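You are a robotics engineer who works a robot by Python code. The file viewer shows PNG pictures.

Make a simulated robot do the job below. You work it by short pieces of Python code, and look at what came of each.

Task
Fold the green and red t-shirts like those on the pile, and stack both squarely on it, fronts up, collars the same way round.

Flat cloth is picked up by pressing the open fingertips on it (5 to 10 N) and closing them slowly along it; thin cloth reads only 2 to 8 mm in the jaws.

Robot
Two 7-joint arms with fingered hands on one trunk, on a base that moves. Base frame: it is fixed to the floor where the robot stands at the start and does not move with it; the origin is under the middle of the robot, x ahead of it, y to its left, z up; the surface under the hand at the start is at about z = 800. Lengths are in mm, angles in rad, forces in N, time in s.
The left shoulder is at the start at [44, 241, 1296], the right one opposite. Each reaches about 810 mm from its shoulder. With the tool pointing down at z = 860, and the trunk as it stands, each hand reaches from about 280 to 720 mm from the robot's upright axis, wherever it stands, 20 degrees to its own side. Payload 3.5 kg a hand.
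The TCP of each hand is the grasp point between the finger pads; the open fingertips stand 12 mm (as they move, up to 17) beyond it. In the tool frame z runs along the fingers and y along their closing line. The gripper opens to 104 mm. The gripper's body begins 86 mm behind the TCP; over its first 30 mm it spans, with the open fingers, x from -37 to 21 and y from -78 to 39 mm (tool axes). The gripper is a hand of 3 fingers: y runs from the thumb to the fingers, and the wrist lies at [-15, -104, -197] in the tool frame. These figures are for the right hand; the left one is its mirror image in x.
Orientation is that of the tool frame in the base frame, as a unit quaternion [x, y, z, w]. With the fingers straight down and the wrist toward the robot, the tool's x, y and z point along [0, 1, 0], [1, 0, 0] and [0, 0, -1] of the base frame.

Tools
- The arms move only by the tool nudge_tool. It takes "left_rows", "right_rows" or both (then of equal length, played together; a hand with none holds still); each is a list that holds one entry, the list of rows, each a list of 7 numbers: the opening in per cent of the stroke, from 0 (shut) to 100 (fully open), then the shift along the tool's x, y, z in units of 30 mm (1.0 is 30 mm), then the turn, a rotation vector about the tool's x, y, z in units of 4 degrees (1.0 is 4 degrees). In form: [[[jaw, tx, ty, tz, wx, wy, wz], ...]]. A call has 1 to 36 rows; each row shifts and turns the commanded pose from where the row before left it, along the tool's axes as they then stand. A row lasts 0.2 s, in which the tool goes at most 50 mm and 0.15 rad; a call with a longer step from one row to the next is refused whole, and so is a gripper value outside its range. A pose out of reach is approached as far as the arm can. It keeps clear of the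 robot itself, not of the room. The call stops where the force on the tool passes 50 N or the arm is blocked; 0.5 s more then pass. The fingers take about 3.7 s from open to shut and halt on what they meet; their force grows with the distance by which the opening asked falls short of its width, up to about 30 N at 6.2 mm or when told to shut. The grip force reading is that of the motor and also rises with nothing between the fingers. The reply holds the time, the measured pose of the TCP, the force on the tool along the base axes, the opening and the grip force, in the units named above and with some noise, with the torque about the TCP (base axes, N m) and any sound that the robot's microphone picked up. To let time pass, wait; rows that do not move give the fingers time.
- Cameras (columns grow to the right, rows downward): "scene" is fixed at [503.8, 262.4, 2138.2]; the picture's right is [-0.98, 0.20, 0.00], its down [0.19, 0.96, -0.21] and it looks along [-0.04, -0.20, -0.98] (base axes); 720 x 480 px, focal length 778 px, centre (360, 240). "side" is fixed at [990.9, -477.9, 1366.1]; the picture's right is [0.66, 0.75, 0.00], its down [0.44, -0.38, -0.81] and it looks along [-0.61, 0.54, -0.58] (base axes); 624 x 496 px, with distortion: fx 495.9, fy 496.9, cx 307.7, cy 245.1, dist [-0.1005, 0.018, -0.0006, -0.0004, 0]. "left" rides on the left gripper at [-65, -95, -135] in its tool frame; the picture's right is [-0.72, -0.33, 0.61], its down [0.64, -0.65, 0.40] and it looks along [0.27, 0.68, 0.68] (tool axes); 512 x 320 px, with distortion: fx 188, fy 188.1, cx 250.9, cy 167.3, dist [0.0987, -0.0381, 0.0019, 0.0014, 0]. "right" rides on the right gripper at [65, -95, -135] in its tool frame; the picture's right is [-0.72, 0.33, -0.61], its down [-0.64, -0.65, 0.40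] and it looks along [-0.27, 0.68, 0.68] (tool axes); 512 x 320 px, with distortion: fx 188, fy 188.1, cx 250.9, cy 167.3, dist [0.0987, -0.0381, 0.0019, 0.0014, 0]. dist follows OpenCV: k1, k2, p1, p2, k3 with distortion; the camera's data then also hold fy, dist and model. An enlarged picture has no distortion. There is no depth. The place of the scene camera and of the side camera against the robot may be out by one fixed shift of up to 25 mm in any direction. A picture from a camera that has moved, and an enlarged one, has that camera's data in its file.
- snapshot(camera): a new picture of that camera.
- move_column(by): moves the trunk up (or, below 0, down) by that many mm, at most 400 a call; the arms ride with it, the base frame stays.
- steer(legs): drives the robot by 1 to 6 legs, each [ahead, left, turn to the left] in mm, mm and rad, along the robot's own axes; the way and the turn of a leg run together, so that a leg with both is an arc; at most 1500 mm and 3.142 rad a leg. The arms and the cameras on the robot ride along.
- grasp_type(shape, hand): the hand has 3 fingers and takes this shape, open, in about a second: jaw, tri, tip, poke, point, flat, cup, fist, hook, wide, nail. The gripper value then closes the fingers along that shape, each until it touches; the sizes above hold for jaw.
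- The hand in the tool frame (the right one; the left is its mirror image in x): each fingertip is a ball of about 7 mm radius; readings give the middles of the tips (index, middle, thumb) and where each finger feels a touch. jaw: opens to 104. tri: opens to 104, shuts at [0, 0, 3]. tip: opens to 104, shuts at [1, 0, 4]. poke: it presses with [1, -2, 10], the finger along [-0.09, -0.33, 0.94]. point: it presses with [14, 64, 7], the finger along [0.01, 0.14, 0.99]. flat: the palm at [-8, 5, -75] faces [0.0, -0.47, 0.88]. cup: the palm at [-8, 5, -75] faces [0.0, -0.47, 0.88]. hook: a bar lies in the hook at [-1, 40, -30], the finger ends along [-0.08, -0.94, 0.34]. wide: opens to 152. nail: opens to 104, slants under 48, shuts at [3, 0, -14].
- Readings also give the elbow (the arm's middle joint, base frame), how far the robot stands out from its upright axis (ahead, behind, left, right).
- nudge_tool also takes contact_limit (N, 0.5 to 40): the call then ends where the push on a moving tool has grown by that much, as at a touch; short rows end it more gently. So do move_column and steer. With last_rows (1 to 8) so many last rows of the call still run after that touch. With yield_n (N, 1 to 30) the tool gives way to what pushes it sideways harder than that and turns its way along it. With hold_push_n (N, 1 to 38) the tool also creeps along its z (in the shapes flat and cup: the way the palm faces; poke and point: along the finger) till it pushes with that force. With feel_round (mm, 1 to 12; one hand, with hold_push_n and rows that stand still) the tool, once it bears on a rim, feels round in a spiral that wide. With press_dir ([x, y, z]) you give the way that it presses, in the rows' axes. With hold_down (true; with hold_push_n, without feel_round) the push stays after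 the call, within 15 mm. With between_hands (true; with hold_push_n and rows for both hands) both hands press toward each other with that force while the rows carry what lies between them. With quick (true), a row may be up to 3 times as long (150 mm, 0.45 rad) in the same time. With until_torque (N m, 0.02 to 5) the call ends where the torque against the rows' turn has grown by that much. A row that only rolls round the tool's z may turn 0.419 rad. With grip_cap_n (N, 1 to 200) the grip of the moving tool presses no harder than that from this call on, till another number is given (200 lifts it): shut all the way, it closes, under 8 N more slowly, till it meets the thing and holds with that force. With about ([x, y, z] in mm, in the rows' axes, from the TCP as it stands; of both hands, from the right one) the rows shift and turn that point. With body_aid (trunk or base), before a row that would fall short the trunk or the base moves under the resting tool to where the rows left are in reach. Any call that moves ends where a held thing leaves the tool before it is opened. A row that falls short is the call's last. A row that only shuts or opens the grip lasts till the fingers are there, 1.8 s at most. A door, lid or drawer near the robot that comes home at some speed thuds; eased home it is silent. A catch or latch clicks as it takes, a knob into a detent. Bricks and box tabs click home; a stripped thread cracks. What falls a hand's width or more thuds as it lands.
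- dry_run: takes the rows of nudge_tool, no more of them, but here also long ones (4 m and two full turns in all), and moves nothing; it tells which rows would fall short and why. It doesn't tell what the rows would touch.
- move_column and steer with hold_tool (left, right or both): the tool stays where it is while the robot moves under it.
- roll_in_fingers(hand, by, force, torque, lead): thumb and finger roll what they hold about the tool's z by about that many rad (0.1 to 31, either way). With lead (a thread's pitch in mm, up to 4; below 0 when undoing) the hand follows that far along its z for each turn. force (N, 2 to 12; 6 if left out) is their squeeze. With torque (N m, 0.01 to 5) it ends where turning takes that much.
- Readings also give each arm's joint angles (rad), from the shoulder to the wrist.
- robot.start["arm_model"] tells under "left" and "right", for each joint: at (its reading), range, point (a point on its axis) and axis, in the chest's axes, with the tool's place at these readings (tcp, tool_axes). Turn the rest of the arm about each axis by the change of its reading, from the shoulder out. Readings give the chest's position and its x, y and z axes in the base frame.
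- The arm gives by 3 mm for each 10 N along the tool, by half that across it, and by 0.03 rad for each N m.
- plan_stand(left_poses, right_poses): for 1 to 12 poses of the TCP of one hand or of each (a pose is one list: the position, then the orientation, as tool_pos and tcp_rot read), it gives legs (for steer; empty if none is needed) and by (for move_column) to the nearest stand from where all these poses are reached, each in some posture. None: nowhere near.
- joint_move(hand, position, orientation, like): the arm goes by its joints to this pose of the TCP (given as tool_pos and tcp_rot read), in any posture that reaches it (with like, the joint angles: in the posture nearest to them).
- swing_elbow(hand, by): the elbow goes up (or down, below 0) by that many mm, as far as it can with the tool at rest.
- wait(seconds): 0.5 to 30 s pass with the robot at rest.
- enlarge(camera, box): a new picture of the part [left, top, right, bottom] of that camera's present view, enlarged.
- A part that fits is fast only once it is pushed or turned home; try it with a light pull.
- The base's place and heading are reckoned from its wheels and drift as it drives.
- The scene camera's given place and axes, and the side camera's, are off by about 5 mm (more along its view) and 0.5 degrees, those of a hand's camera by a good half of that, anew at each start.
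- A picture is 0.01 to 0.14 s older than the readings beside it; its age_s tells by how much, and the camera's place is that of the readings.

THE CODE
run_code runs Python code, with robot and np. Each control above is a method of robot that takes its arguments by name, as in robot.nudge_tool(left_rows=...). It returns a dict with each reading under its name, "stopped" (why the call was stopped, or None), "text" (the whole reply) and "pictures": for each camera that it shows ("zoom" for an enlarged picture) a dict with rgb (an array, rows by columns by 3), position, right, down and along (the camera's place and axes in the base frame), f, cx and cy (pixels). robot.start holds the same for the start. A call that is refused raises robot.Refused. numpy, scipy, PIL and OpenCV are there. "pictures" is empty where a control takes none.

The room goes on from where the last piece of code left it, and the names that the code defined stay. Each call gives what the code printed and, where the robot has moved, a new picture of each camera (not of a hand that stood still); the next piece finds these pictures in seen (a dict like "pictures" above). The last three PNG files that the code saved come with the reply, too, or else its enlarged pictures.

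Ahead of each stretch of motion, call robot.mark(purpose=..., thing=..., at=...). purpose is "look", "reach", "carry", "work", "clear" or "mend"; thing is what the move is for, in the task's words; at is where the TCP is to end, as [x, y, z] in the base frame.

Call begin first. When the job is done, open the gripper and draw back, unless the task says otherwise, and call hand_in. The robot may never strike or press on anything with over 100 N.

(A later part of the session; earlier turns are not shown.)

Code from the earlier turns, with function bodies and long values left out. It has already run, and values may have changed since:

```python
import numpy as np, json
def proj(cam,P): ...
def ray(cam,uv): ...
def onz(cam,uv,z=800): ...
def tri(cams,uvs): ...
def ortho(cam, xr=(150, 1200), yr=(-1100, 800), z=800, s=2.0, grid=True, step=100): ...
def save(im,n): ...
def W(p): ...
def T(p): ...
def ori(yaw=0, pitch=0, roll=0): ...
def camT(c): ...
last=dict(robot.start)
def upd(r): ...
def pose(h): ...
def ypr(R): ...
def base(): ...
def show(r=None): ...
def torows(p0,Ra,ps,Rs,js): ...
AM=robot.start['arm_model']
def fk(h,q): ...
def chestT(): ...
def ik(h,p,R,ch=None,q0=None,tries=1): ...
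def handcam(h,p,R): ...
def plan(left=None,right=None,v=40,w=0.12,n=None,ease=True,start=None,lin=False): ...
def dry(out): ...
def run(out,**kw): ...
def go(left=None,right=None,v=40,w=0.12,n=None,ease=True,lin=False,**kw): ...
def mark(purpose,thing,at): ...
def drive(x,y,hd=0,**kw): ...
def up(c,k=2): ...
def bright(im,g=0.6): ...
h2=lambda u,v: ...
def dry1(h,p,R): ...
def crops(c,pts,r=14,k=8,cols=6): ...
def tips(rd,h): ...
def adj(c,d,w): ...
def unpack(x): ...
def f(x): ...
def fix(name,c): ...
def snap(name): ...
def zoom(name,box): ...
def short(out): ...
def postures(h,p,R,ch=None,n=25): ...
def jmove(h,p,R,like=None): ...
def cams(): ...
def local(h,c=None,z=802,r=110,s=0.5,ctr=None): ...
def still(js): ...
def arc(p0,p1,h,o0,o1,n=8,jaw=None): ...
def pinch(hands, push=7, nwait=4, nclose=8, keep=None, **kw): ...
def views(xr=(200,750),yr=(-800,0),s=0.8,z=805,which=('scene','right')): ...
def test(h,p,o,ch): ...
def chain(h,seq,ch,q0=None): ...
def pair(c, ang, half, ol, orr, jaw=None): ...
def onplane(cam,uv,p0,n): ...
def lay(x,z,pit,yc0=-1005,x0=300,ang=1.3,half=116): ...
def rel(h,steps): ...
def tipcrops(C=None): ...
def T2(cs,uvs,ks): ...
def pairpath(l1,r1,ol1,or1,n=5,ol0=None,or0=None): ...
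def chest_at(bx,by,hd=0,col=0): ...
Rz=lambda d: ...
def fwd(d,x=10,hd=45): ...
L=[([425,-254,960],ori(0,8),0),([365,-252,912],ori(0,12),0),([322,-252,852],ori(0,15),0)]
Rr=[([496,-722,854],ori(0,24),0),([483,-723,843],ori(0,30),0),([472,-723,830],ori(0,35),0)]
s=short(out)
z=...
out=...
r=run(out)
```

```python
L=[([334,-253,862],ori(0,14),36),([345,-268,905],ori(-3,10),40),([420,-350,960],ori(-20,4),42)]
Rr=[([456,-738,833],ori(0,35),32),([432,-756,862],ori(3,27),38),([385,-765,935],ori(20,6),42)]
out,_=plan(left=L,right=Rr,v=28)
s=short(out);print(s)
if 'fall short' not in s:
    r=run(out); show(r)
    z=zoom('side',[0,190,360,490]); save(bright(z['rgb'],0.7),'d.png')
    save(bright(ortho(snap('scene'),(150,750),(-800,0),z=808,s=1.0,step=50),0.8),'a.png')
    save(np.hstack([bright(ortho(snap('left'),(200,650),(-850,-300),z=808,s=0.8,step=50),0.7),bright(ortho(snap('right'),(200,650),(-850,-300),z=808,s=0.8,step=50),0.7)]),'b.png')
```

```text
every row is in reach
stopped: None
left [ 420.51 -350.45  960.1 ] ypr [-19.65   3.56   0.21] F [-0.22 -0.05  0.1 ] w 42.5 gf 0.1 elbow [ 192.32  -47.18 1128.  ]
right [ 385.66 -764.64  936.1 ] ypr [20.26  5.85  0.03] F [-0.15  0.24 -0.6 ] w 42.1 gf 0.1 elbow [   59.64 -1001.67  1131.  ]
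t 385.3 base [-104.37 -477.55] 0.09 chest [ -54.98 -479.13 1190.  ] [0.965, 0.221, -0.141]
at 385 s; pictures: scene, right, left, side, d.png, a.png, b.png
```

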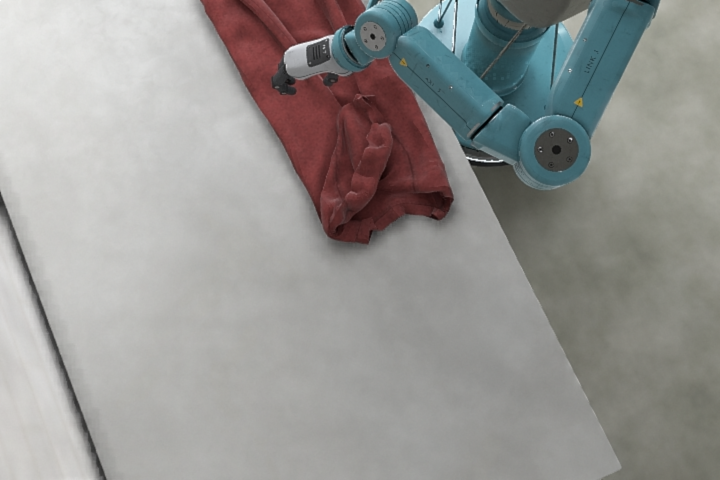

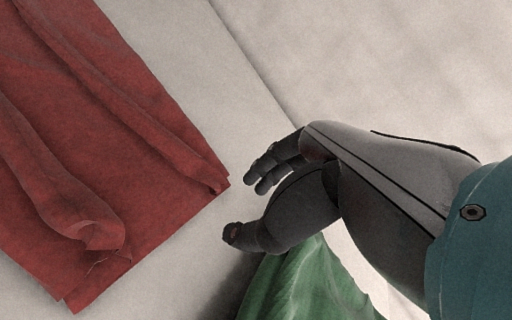

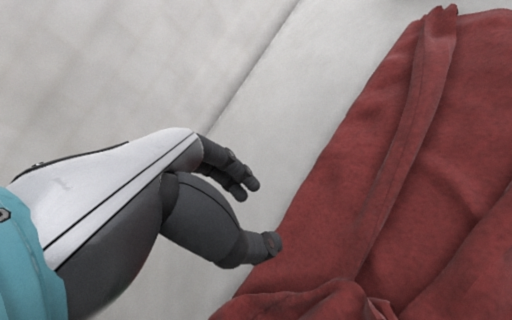

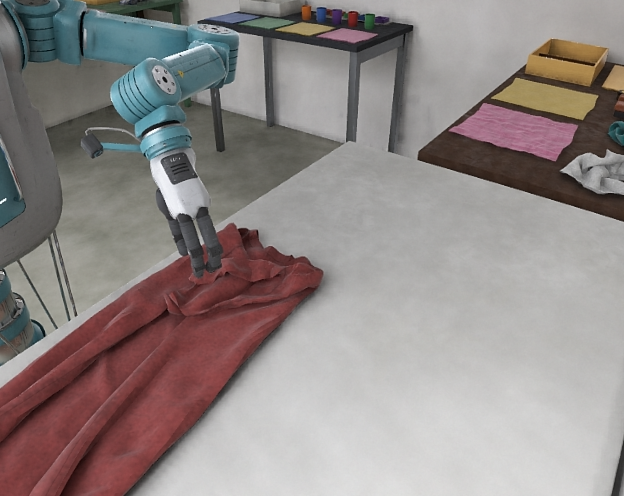

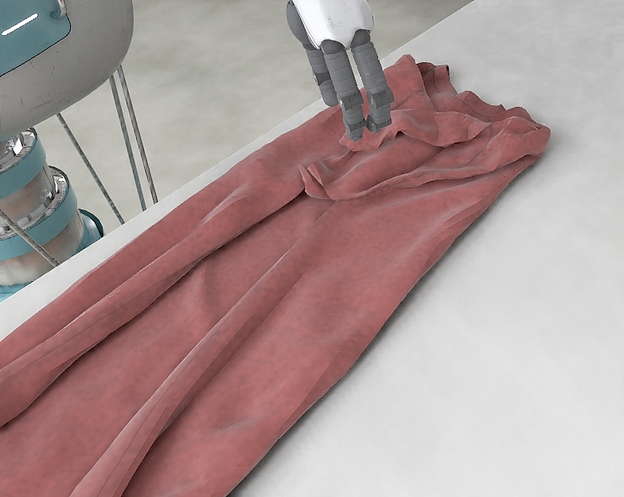

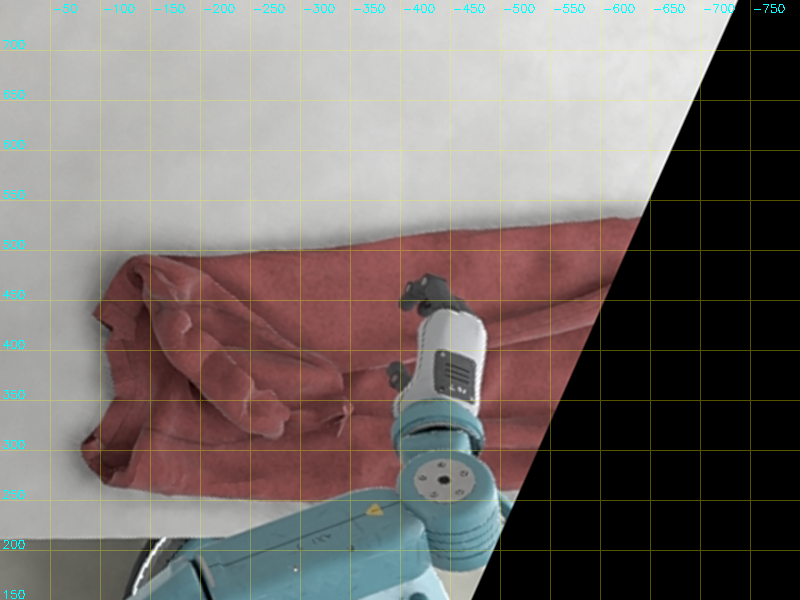

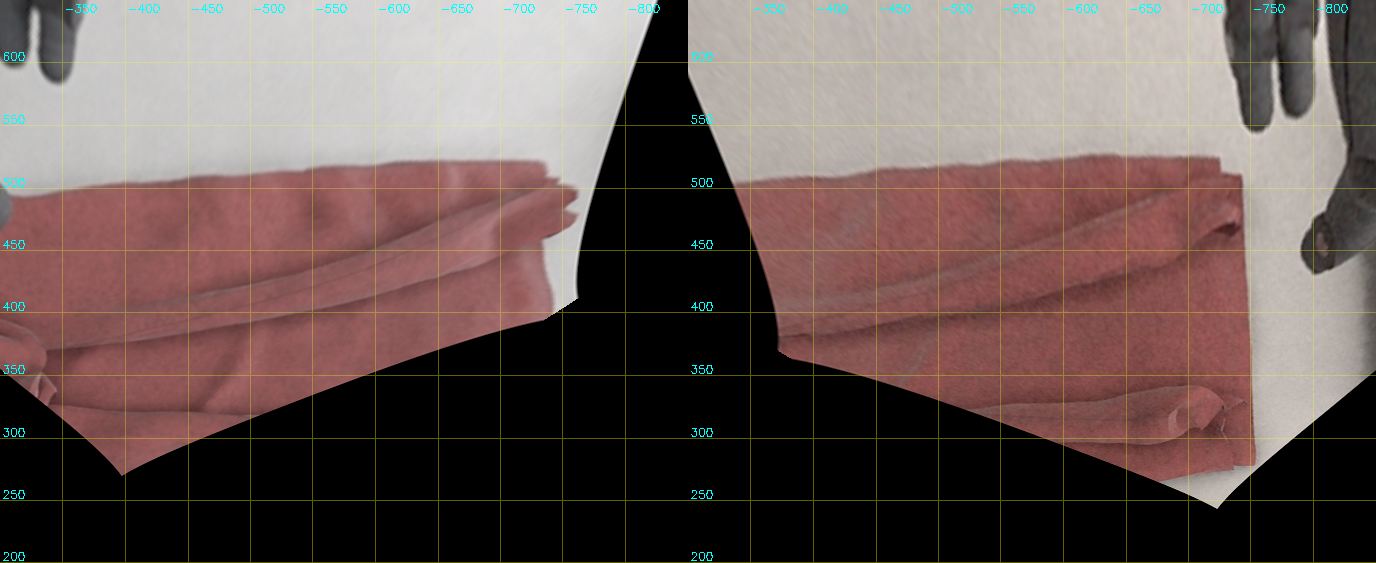

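```python
ql=last['left_joint angles'];qr=last['right_joint angles']
print(np.array(AM['left']['range']).round(2).tolist())
for col,bx,by in [(-110,-70,-680),(-110,-104,-680),(-200,-104,-680),(-160,-95,-680)]:
    ch=chest_at(bx,by,0,col);print(col,bx,by)
    chain('left',[([480,-620,940],(-55,2)),([503,-700,880],(-90,2)),([503,-700,815],(-90,2)),([497,-580,1015],(-90,10)),([478,-520,838],(-90,32))],ch,q0=ql)
    chain('right',[([340,-760,920],(55,2)),([298,-713,880],(90,2)),([298,-713,815],(90,2)),([292,-590,1015],(90,-8)),([273,-520,838],(90,-22))],ch,q0=qr)
```

```text
[[-1.15, 2.97], [-0.4, 2.57], [-2.57, 2.57], [0.03, 2.51], [-2.86, 2.86], [-2.01, 2.01], [-3.0, 3.0]]
-110 -70 -680
   left [480, -620, 940] (-55, 2) err 0.0 [ 1.39  0.57 -1.29  1.64  1.27 -1.01  0.06] [ 258. -299. 1108.]
   left [503, -700, 880] (-90, 2) err 0.0 [ 1.36  0.12 -1.22  0.88  1.67 -1.15 -1.  ] [ 288. -430. 1088.]
   left [503, -700, 815] (-90, 2) err 0.0 [ 1.27  0.04 -1.22  0.67  1.67 -1.08 -1.18] [ 279. -455. 1064.]
   left [497, -580, 1015] (-90, 10) err 0.0 [ 1.45  0.5  -1.04  1.2   1.87 -1.36 -0.96] [ 271. -316. 1126.]
   left [478, -520, 838] (-90, 32) err 0.0 [ 1.    0.5  -0.81  0.8   2.12 -1.38 -1.7 ] [ 222. -315. 1020.]
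   right [340, -760, 920] (55, 2) err 0.0 [ 1.17  0.82 -1.23  2.25  0.98 -1.11  0.42] [  199. -1122.  1077.]
   right [298, -713, 880] (90, 2) err 0.0 [ 1.14  0.67 -1.3   2.07  1.32 -1.03 -0.3 ] [  218. -1087.  1053.]
   right [298, -713, 815] (90, 2) err 0.0 [ 1.03  0.65 -1.37  1.96  1.24 -0.92 -0.4 ] [  204. -1081.  1027.]
   right [292, -590, 1015] (90, -8) err 0.0 [ 1.55  0.14 -1.28  1.83  1.44 -1.37  0.08] [ 301. -934. 1144.]
   right [273, -520, 838] (90, -22) err 0.0 [ 1.35 -0.24 -1.62  1.34  1.21 -1.27  0.03] [ 268. -821. 1081.]
-110 -104 -680
   left [480, -620, 940] (-55, 2) err 0.0 [ 1.39  0.49 -1.24  1.46  1.31 -1.03 -0.07] [ 234. -321. 1105.]
   left [503, -700, 880] (-90, 2) err 0.0 [ 1.43 -0.13 -1.03  0.32  1.6  -1.25 -1.31] [ 255. -502. 1117.]
   left [503, -700, 815] (-90, 2) err 10.1 [ 1.36 -0.17 -1.15  0.2   1.73 -1.11 -1.46] [ 246. -516. 1094.]
   left [497, -580, 1015] (-90, 10) err 0.0 [ 1.51  0.38 -1.04  0.92  1.87 -1.42 -1.1 ] [ 253. -350. 1140.]
   left [478, -520, 838] (-90, 32) err 2.8 [ 1.25  0.28 -1.1   0.2   2.35 -1.52 -1.96] [ 239. -381. 1063.]
   right [340, -760, 920] (55, 2) err 0.0 [ 1.21  0.78 -1.23  2.12  1.04 -1.07  0.33] [  175. -1114.  1079.]
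   right [298, -713, 880] (90, 2) err 0.0 [ 1.15  0.63 -1.26  1.94  1.39 -1.05 -0.41] [  192. -1076.  1054.]
   right [298, -713, 815] (90, 2) err 0.0 [ 1.05  0.61 -1.32  1.83  1.33 -0.94 -0.52] [  179. -1069.  1027.]
   right [292, -590, 1015] (90, -8) err 0.0 [ 1.56  0.13 -1.26  1.7   1.47 -1.37 -0.04] [ 267. -931. 1146.]
   right [273, -520, 838] (90, -22) err 0.0 [ 1.36 -0.26 -1.59  1.2   1.25 -1.26 -0.11] [ 233. -816. 1085.]
-200 -104 -680
   left [480, -620, 940] (-55, 2) err 0.0 [ 1.6   0.54 -1.15  1.64  1.36 -1.22  0.08] [ 269. -306. 1049.]
   left [503, -700, 880] (-90, 2) err 0.0 [ 1.56  0.14 -1.11  0.98  1.63 -1.3  -0.85] [ 297. -423. 1031.]
   left [503, -700, 815] (-90, 2) err 0.0 [ 1.45  0.12 -1.14  0.92  1.6  -1.22 -0.95] [ 289. -428. 1001.]
   left [497, -580, 1015] (-90, 10) err 0.0 [ 1.68  0.44 -0.92  1.13  1.85 -1.54 -0.86] [ 283. -332. 1075.]
   left [478, -520, 838] (-90, 32) err 0.0 [ 1.12  0.59 -0.7   1.1   2.06 -1.39 -1.41] [ 216. -287.  945.]
   right [340, -760, 920] (55, 2) err 0.0 [ 1.46  0.79 -1.1   2.28  1.23 -1.28  0.46] [  221. -1117.  1027.]
   right [298, -713, 880] (90, 2) err 0.0 [ 1.36  0.65 -1.14  2.15  1.47 -1.21 -0.18] [  237. -1082.   995.]
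   right [298, -713, 815] (90, 2) err 0.0 [ 1.24  0.66 -1.22  2.11  1.35 -1.11 -0.27] [  220. -1085.   965.]
   right [292, -590, 1015] (90, -8) err 0.0 [ 1.81  0.09 -1.14  1.73  1.61 -1.49  0.09] [ 303. -920. 1108.]
   right [273, -520, 838] (90, -22) err 0.0 [ 1.63 -0.23 -1.51  1.43  1.37 -1.38  0.08] [ 283. -822. 1045.]
-160 -95 -680
   left [480, -620, 940] (-55, 2) err 0.0 [ 1.5   0.55 -1.2   1.62  1.32 -1.13  0.05] [ 259. -305. 1074.]
   left [503, -700, 880] (-90, 2) err 0.0 [ 1.46  0.11 -1.11  0.89  1.6  -1.26 -0.94] [ 286. -433. 1054.]
   left [503, -700, 815] (-90, 2) err 0.0 [ 1.37  0.06 -1.13  0.77  1.59 -1.18 -1.07] [ 278. -446. 1028.]
   left [497, -580, 1015] (-90, 10) err 0.0 [ 1.56  0.44 -0.93  1.13  1.82 -1.49 -0.92] [ 274. -332. 1094.]
   left [478, -520, 838] (-90, 32) err 0.0 [ 1.07  0.52 -0.71  0.94  2.04 -1.41 -1.54] [ 215. -305.  977.]
   right [340, -760, 920] (55, 2) err 0.0 [ 1.35  0.81 -1.18  2.26  1.13 -1.18  0.43] [  207. -1120.  1052.]
   right [298, -713, 880] (90, 2) err 0.0 [ 1.28  0.66 -1.23  2.1   1.42 -1.12 -0.25] [  224. -1085.  1024.]
   right [298, -713, 815] (90, 2) err 0.0 [ 1.16  0.66 -1.3   2.03  1.31 -1.02 -0.34] [  209. -1084.   995.]
   right [292, -590, 1015] (90, -8) err 0.0 [ 1.71  0.11 -1.21  1.76  1.55 -1.42  0.07] [ 297. -928. 1127.]
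   right [273, -520, 838] (90, -22) err 0.0 [ 1.52 -0.23 -1.57  1.38  1.31 -1.32  0.04] [ 272. -822. 1064.]
at 385 s; pictures: none, as the robot has not moved
```

```python
mark('reach','red t-shirt hem corners',[503,-698,815])
r=drive(-55,-685,0,hold_tool='right'); show(r)
L=[([495,-650,925],ori(-62,2),42),([503,-697,872],ori(-88,2),42)]
Rr=[([328,-738,915],ori(62,3),42),([299,-716,872],ori(92,2),42)]
out,_=plan(left=L,right=Rr,v=30,w=0.13)
s=short(out);print(s)
if 'fall short' not in s and not r['stopped']:
    r=run(out); show(r)
    save(np.hstack([local('left',z=806,r=100),local('right',z=806,r=100)]),'a.png')
    save(np.hstack([bright(up(snap('left'),1.6),0.7),bright(up(snap('right'),1.6),0.7)]),'c.png')
```

```text
stopped: None
left [ 470.8  -558.45  959.7 ] ypr [-19.9    3.72   0.23] F [0.07 0.29 0.3 ] w 42.5 gf 0.0 elbow [ 243.43 -253.83 1126.9 ]
right [ 386.64 -764.86  935.6 ] ypr [19.9   5.9  -0.05] F [-0.48 -0.3   0.  ] w 42.2 gf 0.2 elbow [  230.43 -1089.05  1053.  ]
t 390.3 base [ -56.19 -684.45] -0.25 chest [  -5.19 -685.27 1189.7 ] [0.966, 0.216, -0.141]
every row is in reach
stopped: None
left [ 502.77 -697.31  872.5 ] ypr [-87.97   1.98   0.09] F [ 0.13 -0.34  0.1 ] w 42.5 gf 0.0 elbow [ 299.56 -407.25 1089.  ]
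right [ 299.16 -715.46  872.4 ] ypr [92.03  2.19 -0.06] F [ 0.03 -0.31 -0.3 ] w 42.2 gf 0.0 elbow [  234.41 -1094.06  1065.  ]
t 393.2 base [ -56.22 -684.55] -0.25 chest [  -5.38 -685.23 1189.7 ] [0.966, 0.216, -0.141]
at 393 s; pictures: scene, right, left, side, a.png, c.png
```

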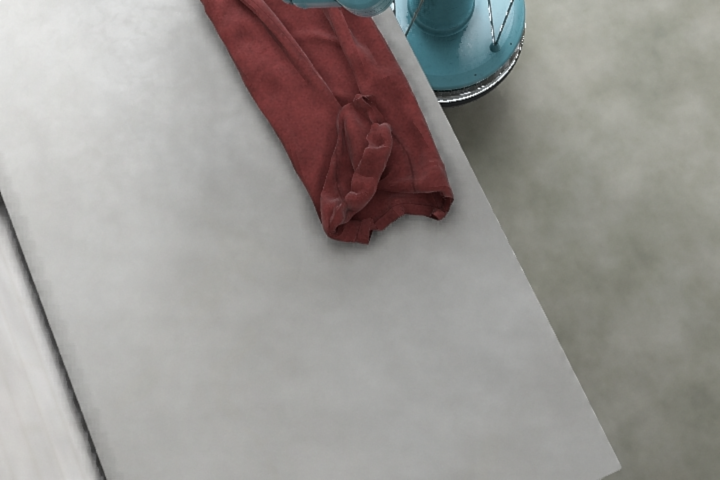

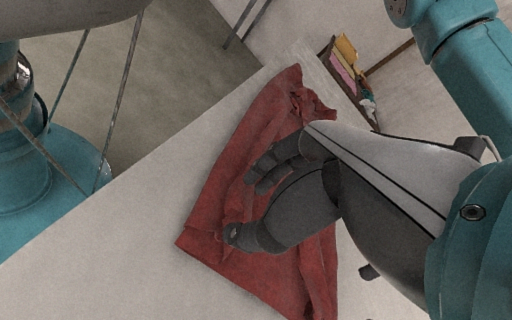

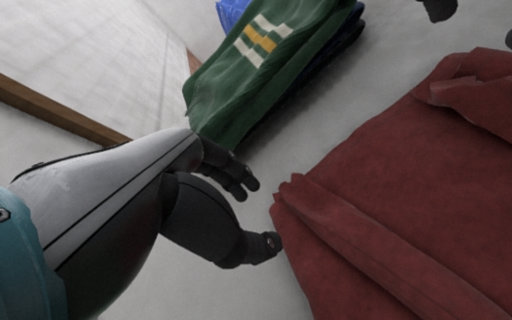

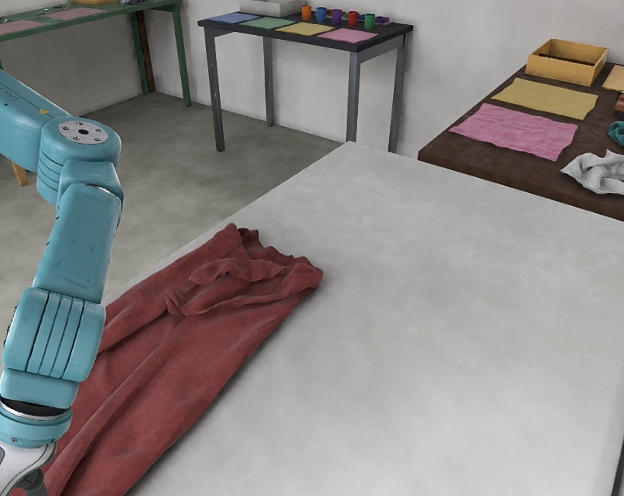

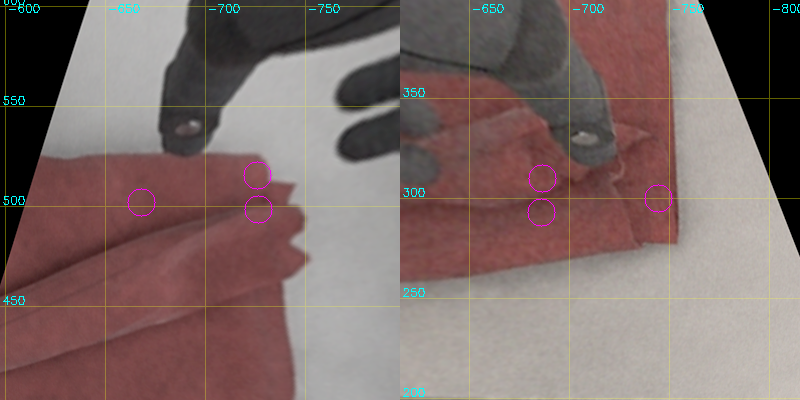

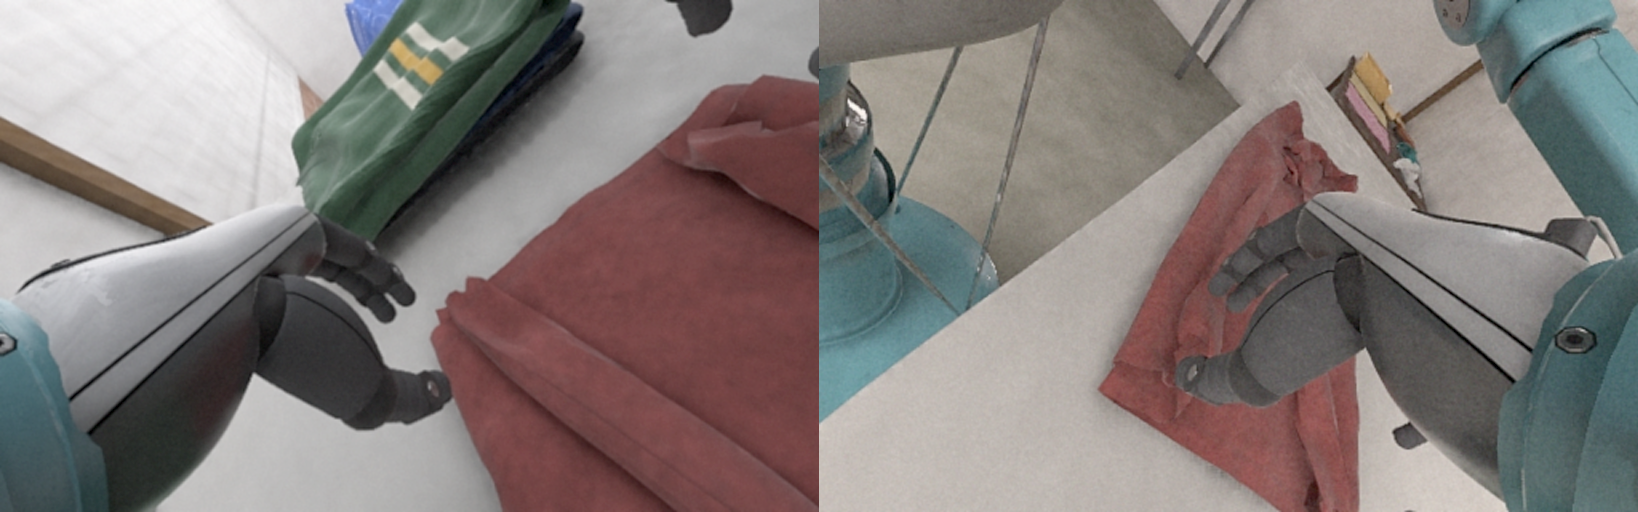

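```python
r=go(left=[([500,-695,821],ori(-88,2),42)],right=[([297,-712,821],ori(92,2),42)],v=18); show(r)
if not r['stopped']:
    mark('work','red t-shirt: pinch hem corners',[500,-687,815])
    r=pinch(['left','right'],push=7,keep={'left':-0.6,'right':0.6},grip_cap_n=18)
    save(np.hstack([bright(up(snap('left'),1.6),0.7),bright(up(snap('right'),1.6),0.7)]),'c.png')
    save(np.hstack([local('left',z=806,r=100),local('right',z=806,r=100)]),'a.png')
```

```text
stopped: None
left [ 500.18 -694.76  820.7 ] ypr [-87.86   1.98   0.09] F [ 0.08 -0.12  0.4 ] w 42.5 gf 0.0 elbow [ 291.03 -417.61 1062.9 ]
right [ 296.66 -712.53  820.1 ] ypr [91.9   1.76  0.23] F [ 0.18 -0.55 -0.6 ] w 42.2 gf 0.1 elbow [  225.03 -1085.76  1041.  ]
t 394.7 base [ -56.12 -684.57] -0.25 chest [  -5.31 -685.35 1189.8 ] [0.966, 0.216, -0.141]
stopped: None
left [ 499.85 -695.71  815.8 ] ypr [-87.86   1.88   0.21] F [0.24 0.15 6.7 ] w 43.2 gf 0.0 elbow [ 290.36 -420.53 1061.  ]
right [ 296.66 -711.6   814.9 ] ypr [91.9   2.07 -0.04] F [-0.55 -1.51  6.  ] w 42.4 gf 0.1 elbow [  224.05 -1085.53  1039.  ]
t 395.7 base [ -56.22 -684.55] -0.25 chest [  -6.37 -685.52 1190.  ] [0.966, 0.216, -0.14]
stopped: None
left [ 499.56 -685.8   814.4 ] ypr [-87.97   2.45   0.14] F [ 0.71 -1.81  8.5 ] w 10.2 gf 17.9 elbow [ 288.25 -411.84 1059.  ]
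right [ 296.31 -699.72  814.7 ] ypr [91.9   1.85 -0.01] F [ 0.43 -2.15  7.5 ] w 11.4 gf 18.0 elbow [  228.69 -1074.28  1035.  ]
t 398.3 base [ -56.12 -684.57] -0.25 chest [  -6.32 -685.73 1189.8 ] [0.966, 0.216, -0.14]
Traceback (most recent call last):
  File "code123", line 6, in <module>
    save(np.hstack([local('left',z=806,r=100),local('right',z=806,r=100)]),'a.png')
         ~~~~~~~~~^^^^^^^^^^^^^^^^^^^^^^^^^^^^^^^^^^^^^^^^^^^^^^^^^^^^^^^^
ValueError: all the input array dimensions except for the concatenation axis must match exactly, but along dimension 0, the array at index 0 has size 401 and the array at index 1 has size 400
at 399 s; pictures: scene, right, left, side, c.png
```

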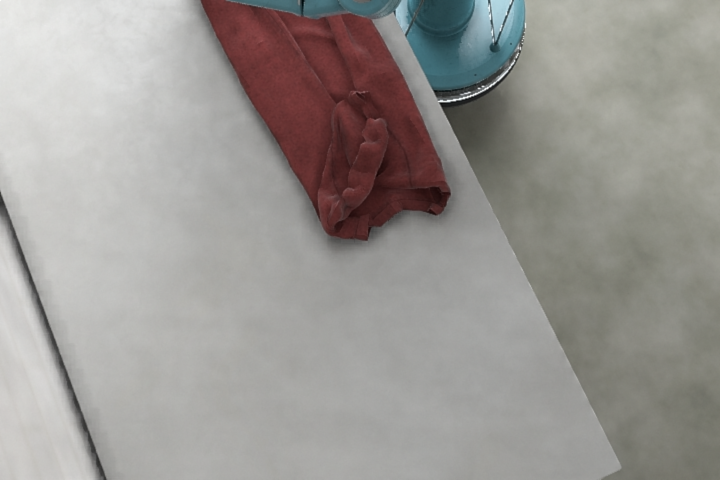

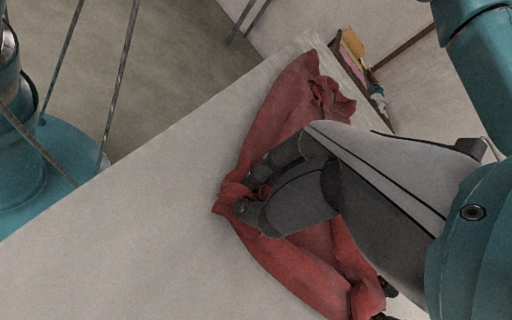

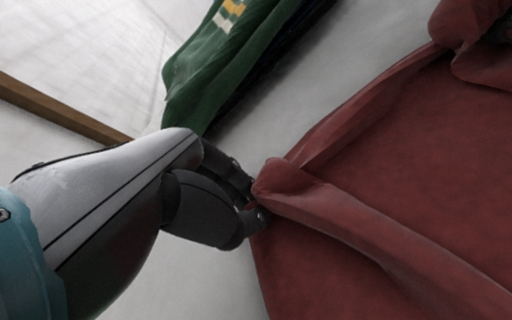

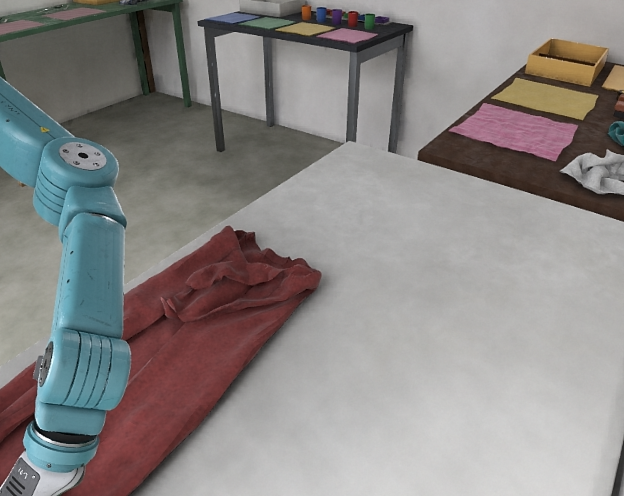

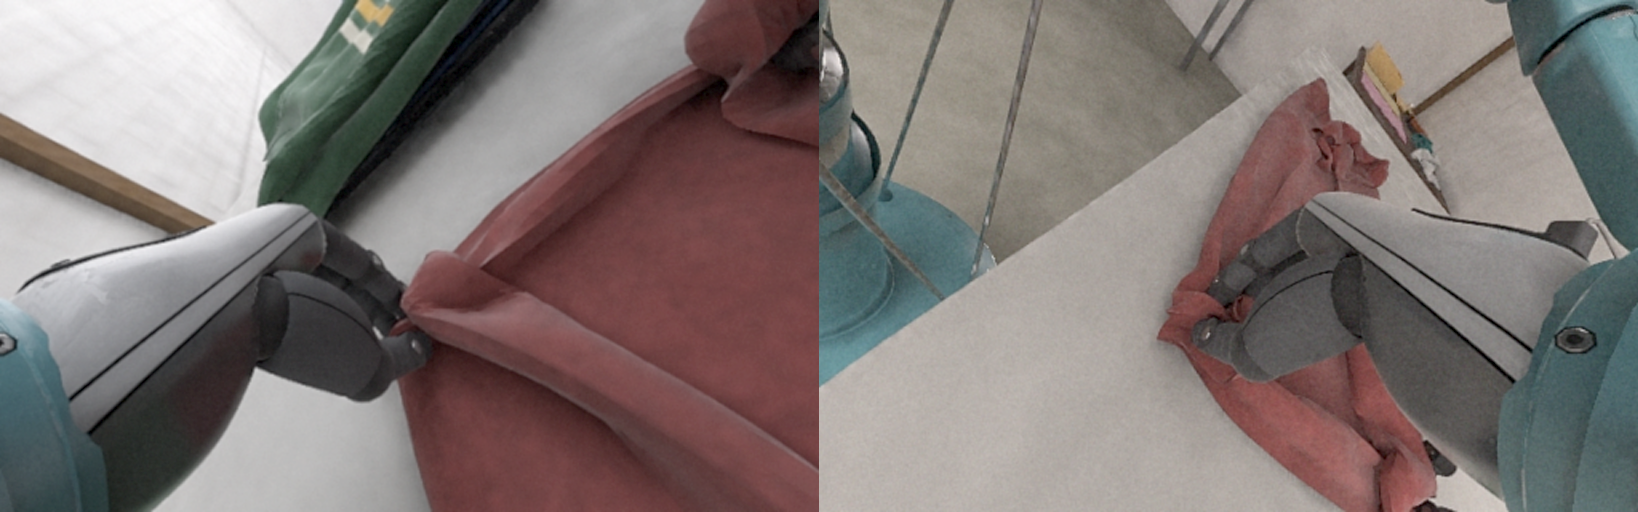

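```python
mark('work','fold the red t-shirt in half',[494,-580,1010])
L=[([500,-676,860],ori(-88,4),0),([498,-640,940],ori(-88,7),0),([494,-580,1010],ori(-88,10),0)]
Rr=[([296,-690,860],ori(92,0),0),([294,-653,940],ori(92,-4),0),([290,-592,1010],ori(92,-8),0)]
out,_=plan(left=L,right=Rr,v=22)
s=short(out);print(s)
if 'fall short' not in s:
    r=run(out); show(r)
    save(np.hstack([bright(up(snap('left'),1.6),0.7),bright(up(snap('right'),1.6),0.7)]),'c.png')
    save(bright(ortho(snap('scene'),(150,750),(-800,0),z=808,s=1.0,step=50),0.8),'a.png')
```

```text
every row is in reach
stopped: None
left [ 494.65 -578.79 1006.8 ] ypr [-87.89   9.55  -0.45] F [-0.79 -0.33 -0.5 ] w 8.2 gf 18.4 elbow [ 273.4  -297.63 1126.  ]
right [ 289.66 -593.14 1006.3 ] ypr [92.08 -7.95  0.24] F [ 0.51 -1.35 -0.3 ] w 6.2 gf 17.8 elbow [ 313.12 -938.73 1143.  ]
t 401.9 base [ -56.22 -684.55] -0.25 chest [  -5.04 -685.51 1189.1 ] [0.966, 0.216, -0.141]
at 402 s; pictures: scene, right, left, side, c.png, a.png
```

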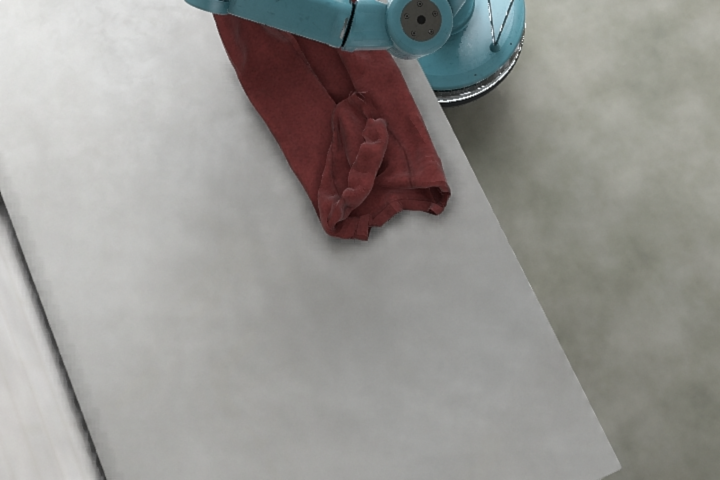

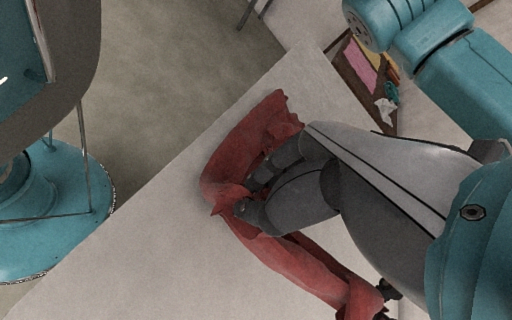

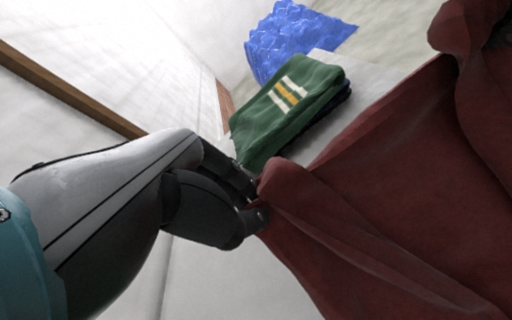

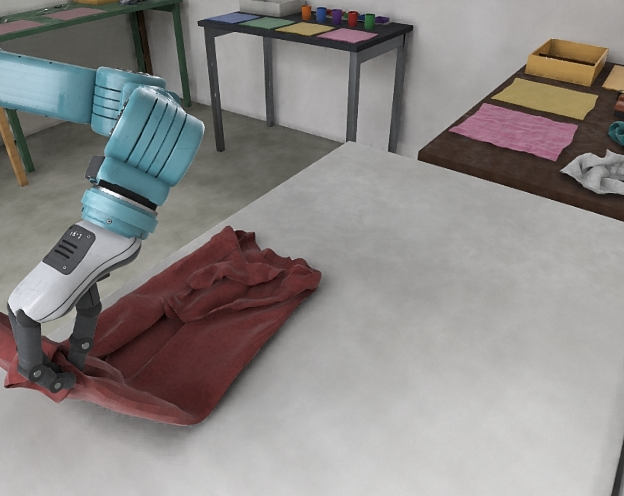

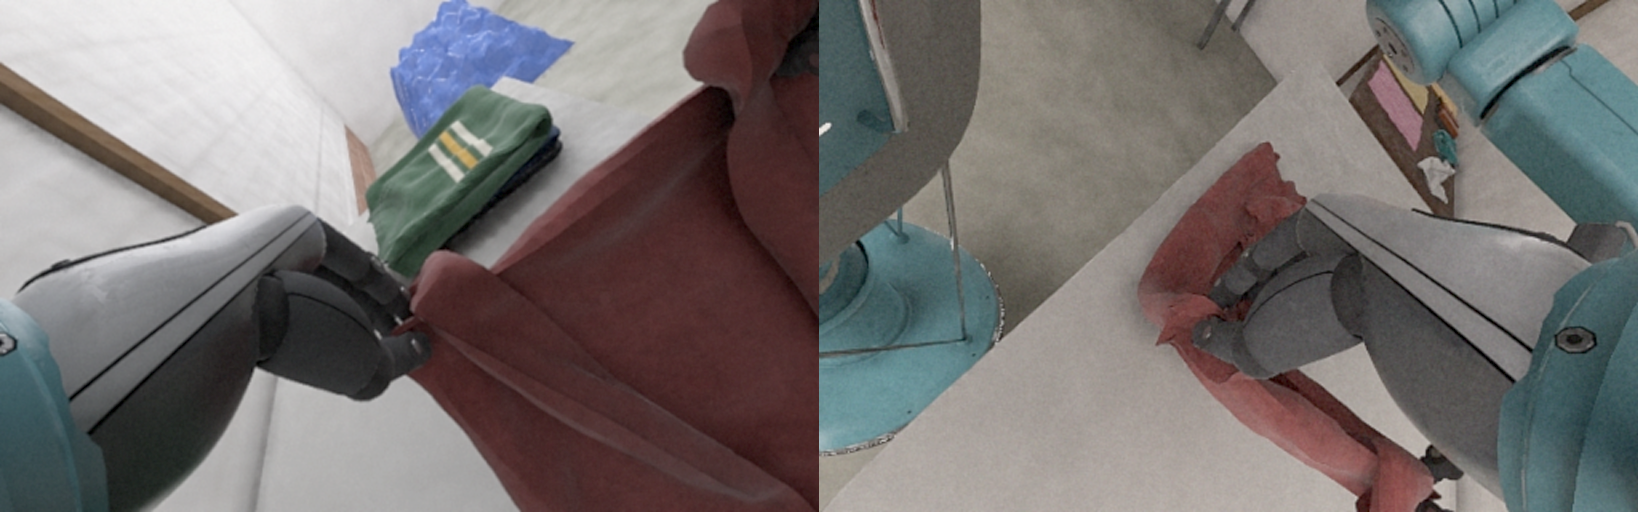

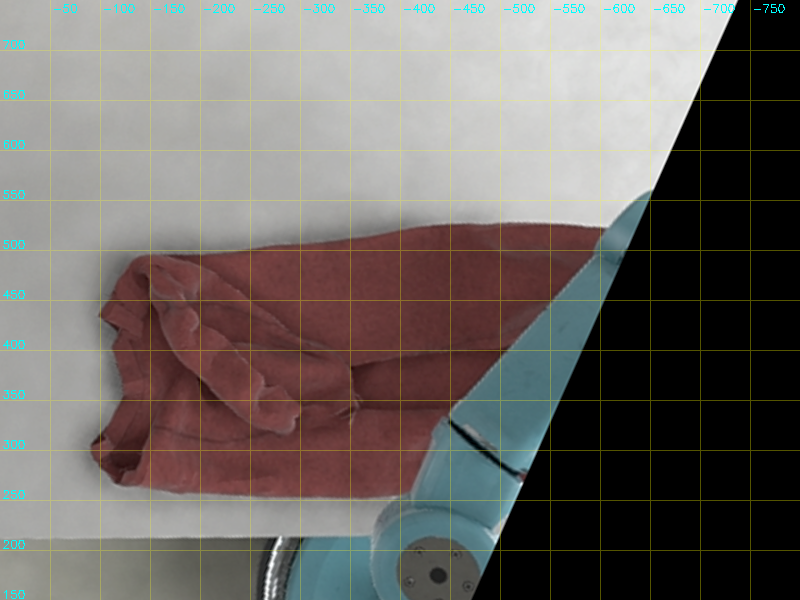

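```python
mark('work','fold the red t-shirt in half',[484,-325,1007])
r=drive(-66,-430,0); show(r)
save(bright(ortho(snap('scene'),(150,750),(-800,0),z=808,s=1.0,step=50),0.8),'a.png')
z=zoom('side',[40,170,380,440]); save(bright(z['rgb'],0.7),'d.png')
```

```text
stopped: None
left [ 485.56 -326.27 1006.3 ] ypr [-87.78   9.56  -0.34] F [-0.51  0.01 -0.7 ] w 8.2 gf 17.9 elbow [ 263.38  -46.03 1126.  ]
right [ 280.72 -340.86 1006.  ] ypr [92.31 -7.95  0.25] F [-0.79 -0.74 -0.7 ] w 6.2 gf 17.9 elbow [ 304.07 -687.35 1143.  ]
t 404.2 base [ -62.47 -433.5 ] 0.03 chest [ -14.2  -434.21 1189.2 ] [0.966, 0.218, -0.141]
at 405 s; pictures: scene, right, left, side, a.png, d.png
```

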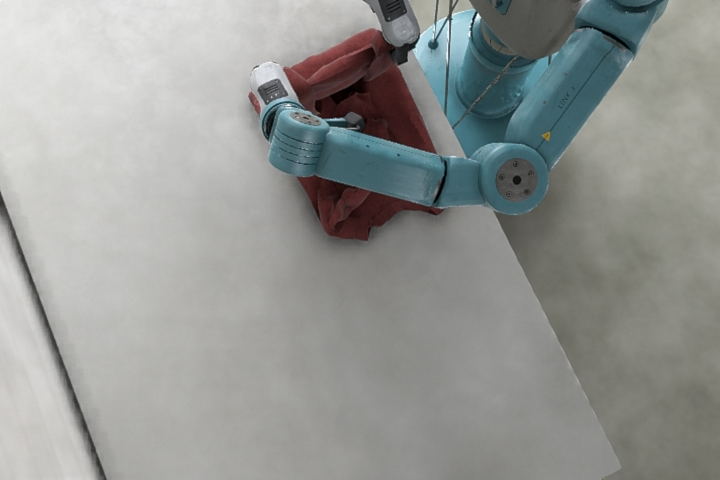

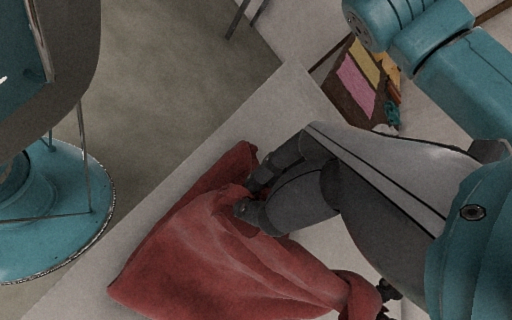

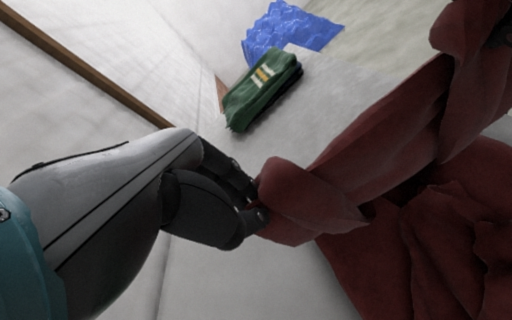

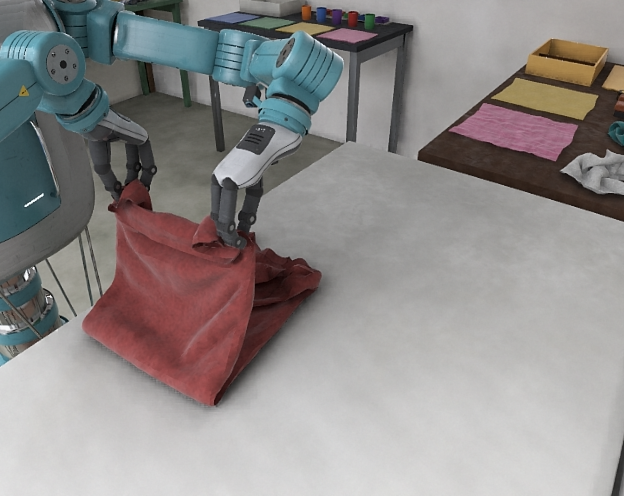

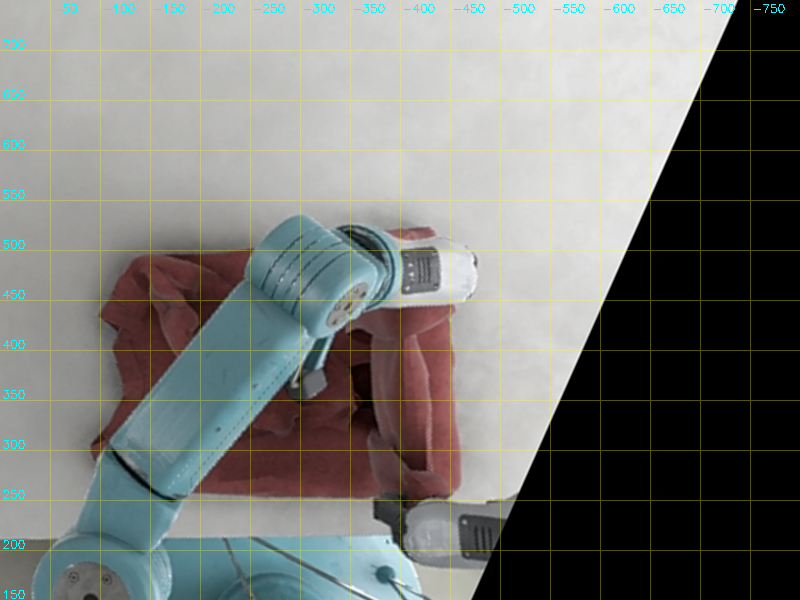

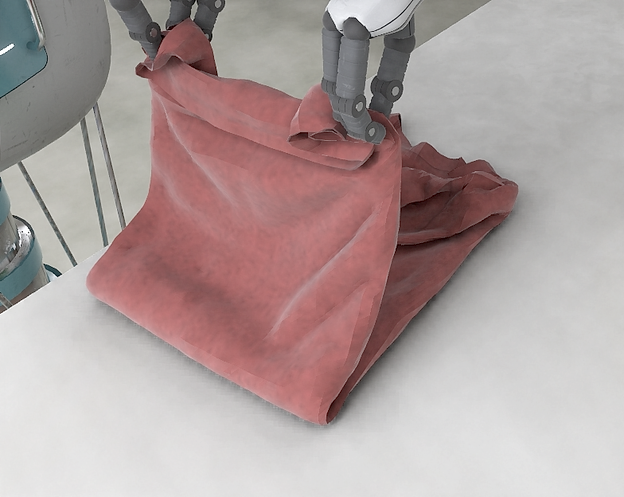

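```python
mark('work','fold the red t-shirt in half',[473,-229,848])
L=[([480,-282,965],ori(-89,17),0),([476,-248,908],ori(-90,25),0),([473,-230,852],ori(-90,32),0)]
Rr=[([276,-280,965],ori(91,-12),0),([272,-238,908],ori(90,-17),0),([269,-215,848],ori(90,-22),0)]
out,_=plan(left=L,right=Rr,v=20)
s=short(out);print(s)
if 'fall short' not in s:
    r=run(out); show(r)
    save(bright(ortho(snap('scene'),(150,750),(-800,0),z=812,s=1.0,step=50),0.8),'a.png')
    z=zoom('side',[40,170,380,440]); save(bright(z['rgb'],0.7),'d.png')
    save(np.hstack([bright(up(snap('left'),1.6),0.7),bright(up(snap('right'),1.6),0.7)]),'c.png')
```

```text
right hand would fall short: row 12, 13 (row 12: joint 2 at its end (1 is at the shoulder); short by 14.0 mm and 0.017 rad; no clear posture reaches the last pose from here; it does with the base 71.0 mm ahead and 71.0 to the left
at 405 s; pictures: scene, side
```

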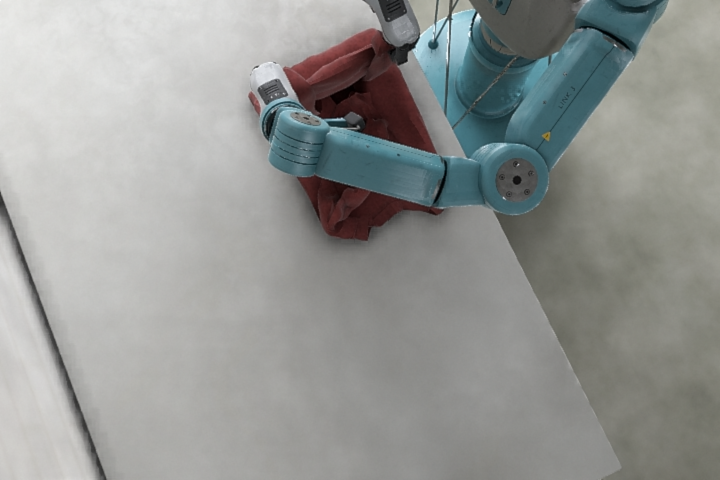

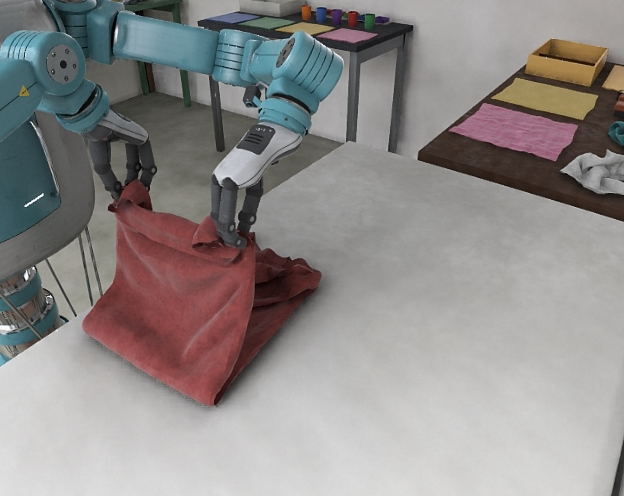

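```python
r=go(left=[([481,-326,950],ori(-89,18),0)],right=[([277,-330,950],ori(91,-13),0)],v=20); show(r)
b=base(); r=drive(b[0]-2,b[1]+60,0); show(r)
L=[([476,-245,903],ori(-90,25),0),([473,-230,852],ori(-90,32),0)]
Rr=[([272,-238,903],ori(90,-17),0),([269,-215,848],ori(90,-22),0)]
out,_=plan(left=L,right=Rr,v=20)
s=short(out);print(s)
if 'fall short' not in s:
    r=run(out); show(r)
save(bright(ortho(snap('scene'),(150,750),(-800,0),z=812,s=1.0,step=50),0.8),'a.png')
z=zoom('side',[40,170,380,440]); save(bright(z['rgb'],0.7),'d.png')
save(np.hstack([bright(up(snap('left'),1.6),0.7),bright(up(snap('right'),1.6),0.7)]),'c.png')
```

```text
stopped: None
left [ 480.2 -327.3  950.2] ypr [-88.81  18.07  -0.15] F [-0.67 -0.67 -0.4 ] w 6.4 gf 18.1 elbow [ 244.33  -39.61 1080.  ]
right [ 277.1  -329.36  949.9 ] ypr [ 91.2  -12.72   0.07] F [-0.25 -1.07 -0.5 ] w 6.2 gf 18.0 elbow [ 301.19 -664.11 1122.  ]
t 407.0 base [ -62.47 -433.09] -0.08 chest [ -14.26 -433.99 1189.1 ] [0.966, 0.218, -0.141]
stopped: None
left [ 478.41 -268.41  950.2 ] ypr [-88.7   18.07  -0.17] F [-0.26 -0.25 -0.1 ] w 6.4 gf 18.3 elbow [ 242.45   19.3  1080.  ]
right [ 275.35 -271.2   950.2 ] ypr [ 91.18 -13.09  -0.12] F [-0.3  -0.85 -0.3 ] w 6.2 gf 17.5 elbow [ 299.53 -604.23 1123.  ]
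t 408.5 base [ -69.39 -376.  ] -0.42 chest [ -15.8  -376.29 1189.2 ] [0.965, 0.22, -0.141]
every row is in reach
stopped: None
left [ 472.2  -229.75  852.3 ] ypr [-89.94  31.88  -0.24] F [-0.91 -0.82  0.1 ] w 6.4 gf 17.3 elbow [ 217.28    3.53 1021.  ]
right [ 269.28 -214.    847.9 ] ypr [ 90.16 -21.96  -0.16] F [-0.35 -1.97  0.1 ] w 5.9 gf 17.5 elbow [ 271.38 -516.72 1087.  ]
t 410.5 base [ -69.42 -375.69] -0.42 chest [ -15.89 -375.34 1189.2 ] [0.965, 0.22, -0.141]
at 410 s; pictures: scene, right, left, side, a.png, d.png, c.png
```

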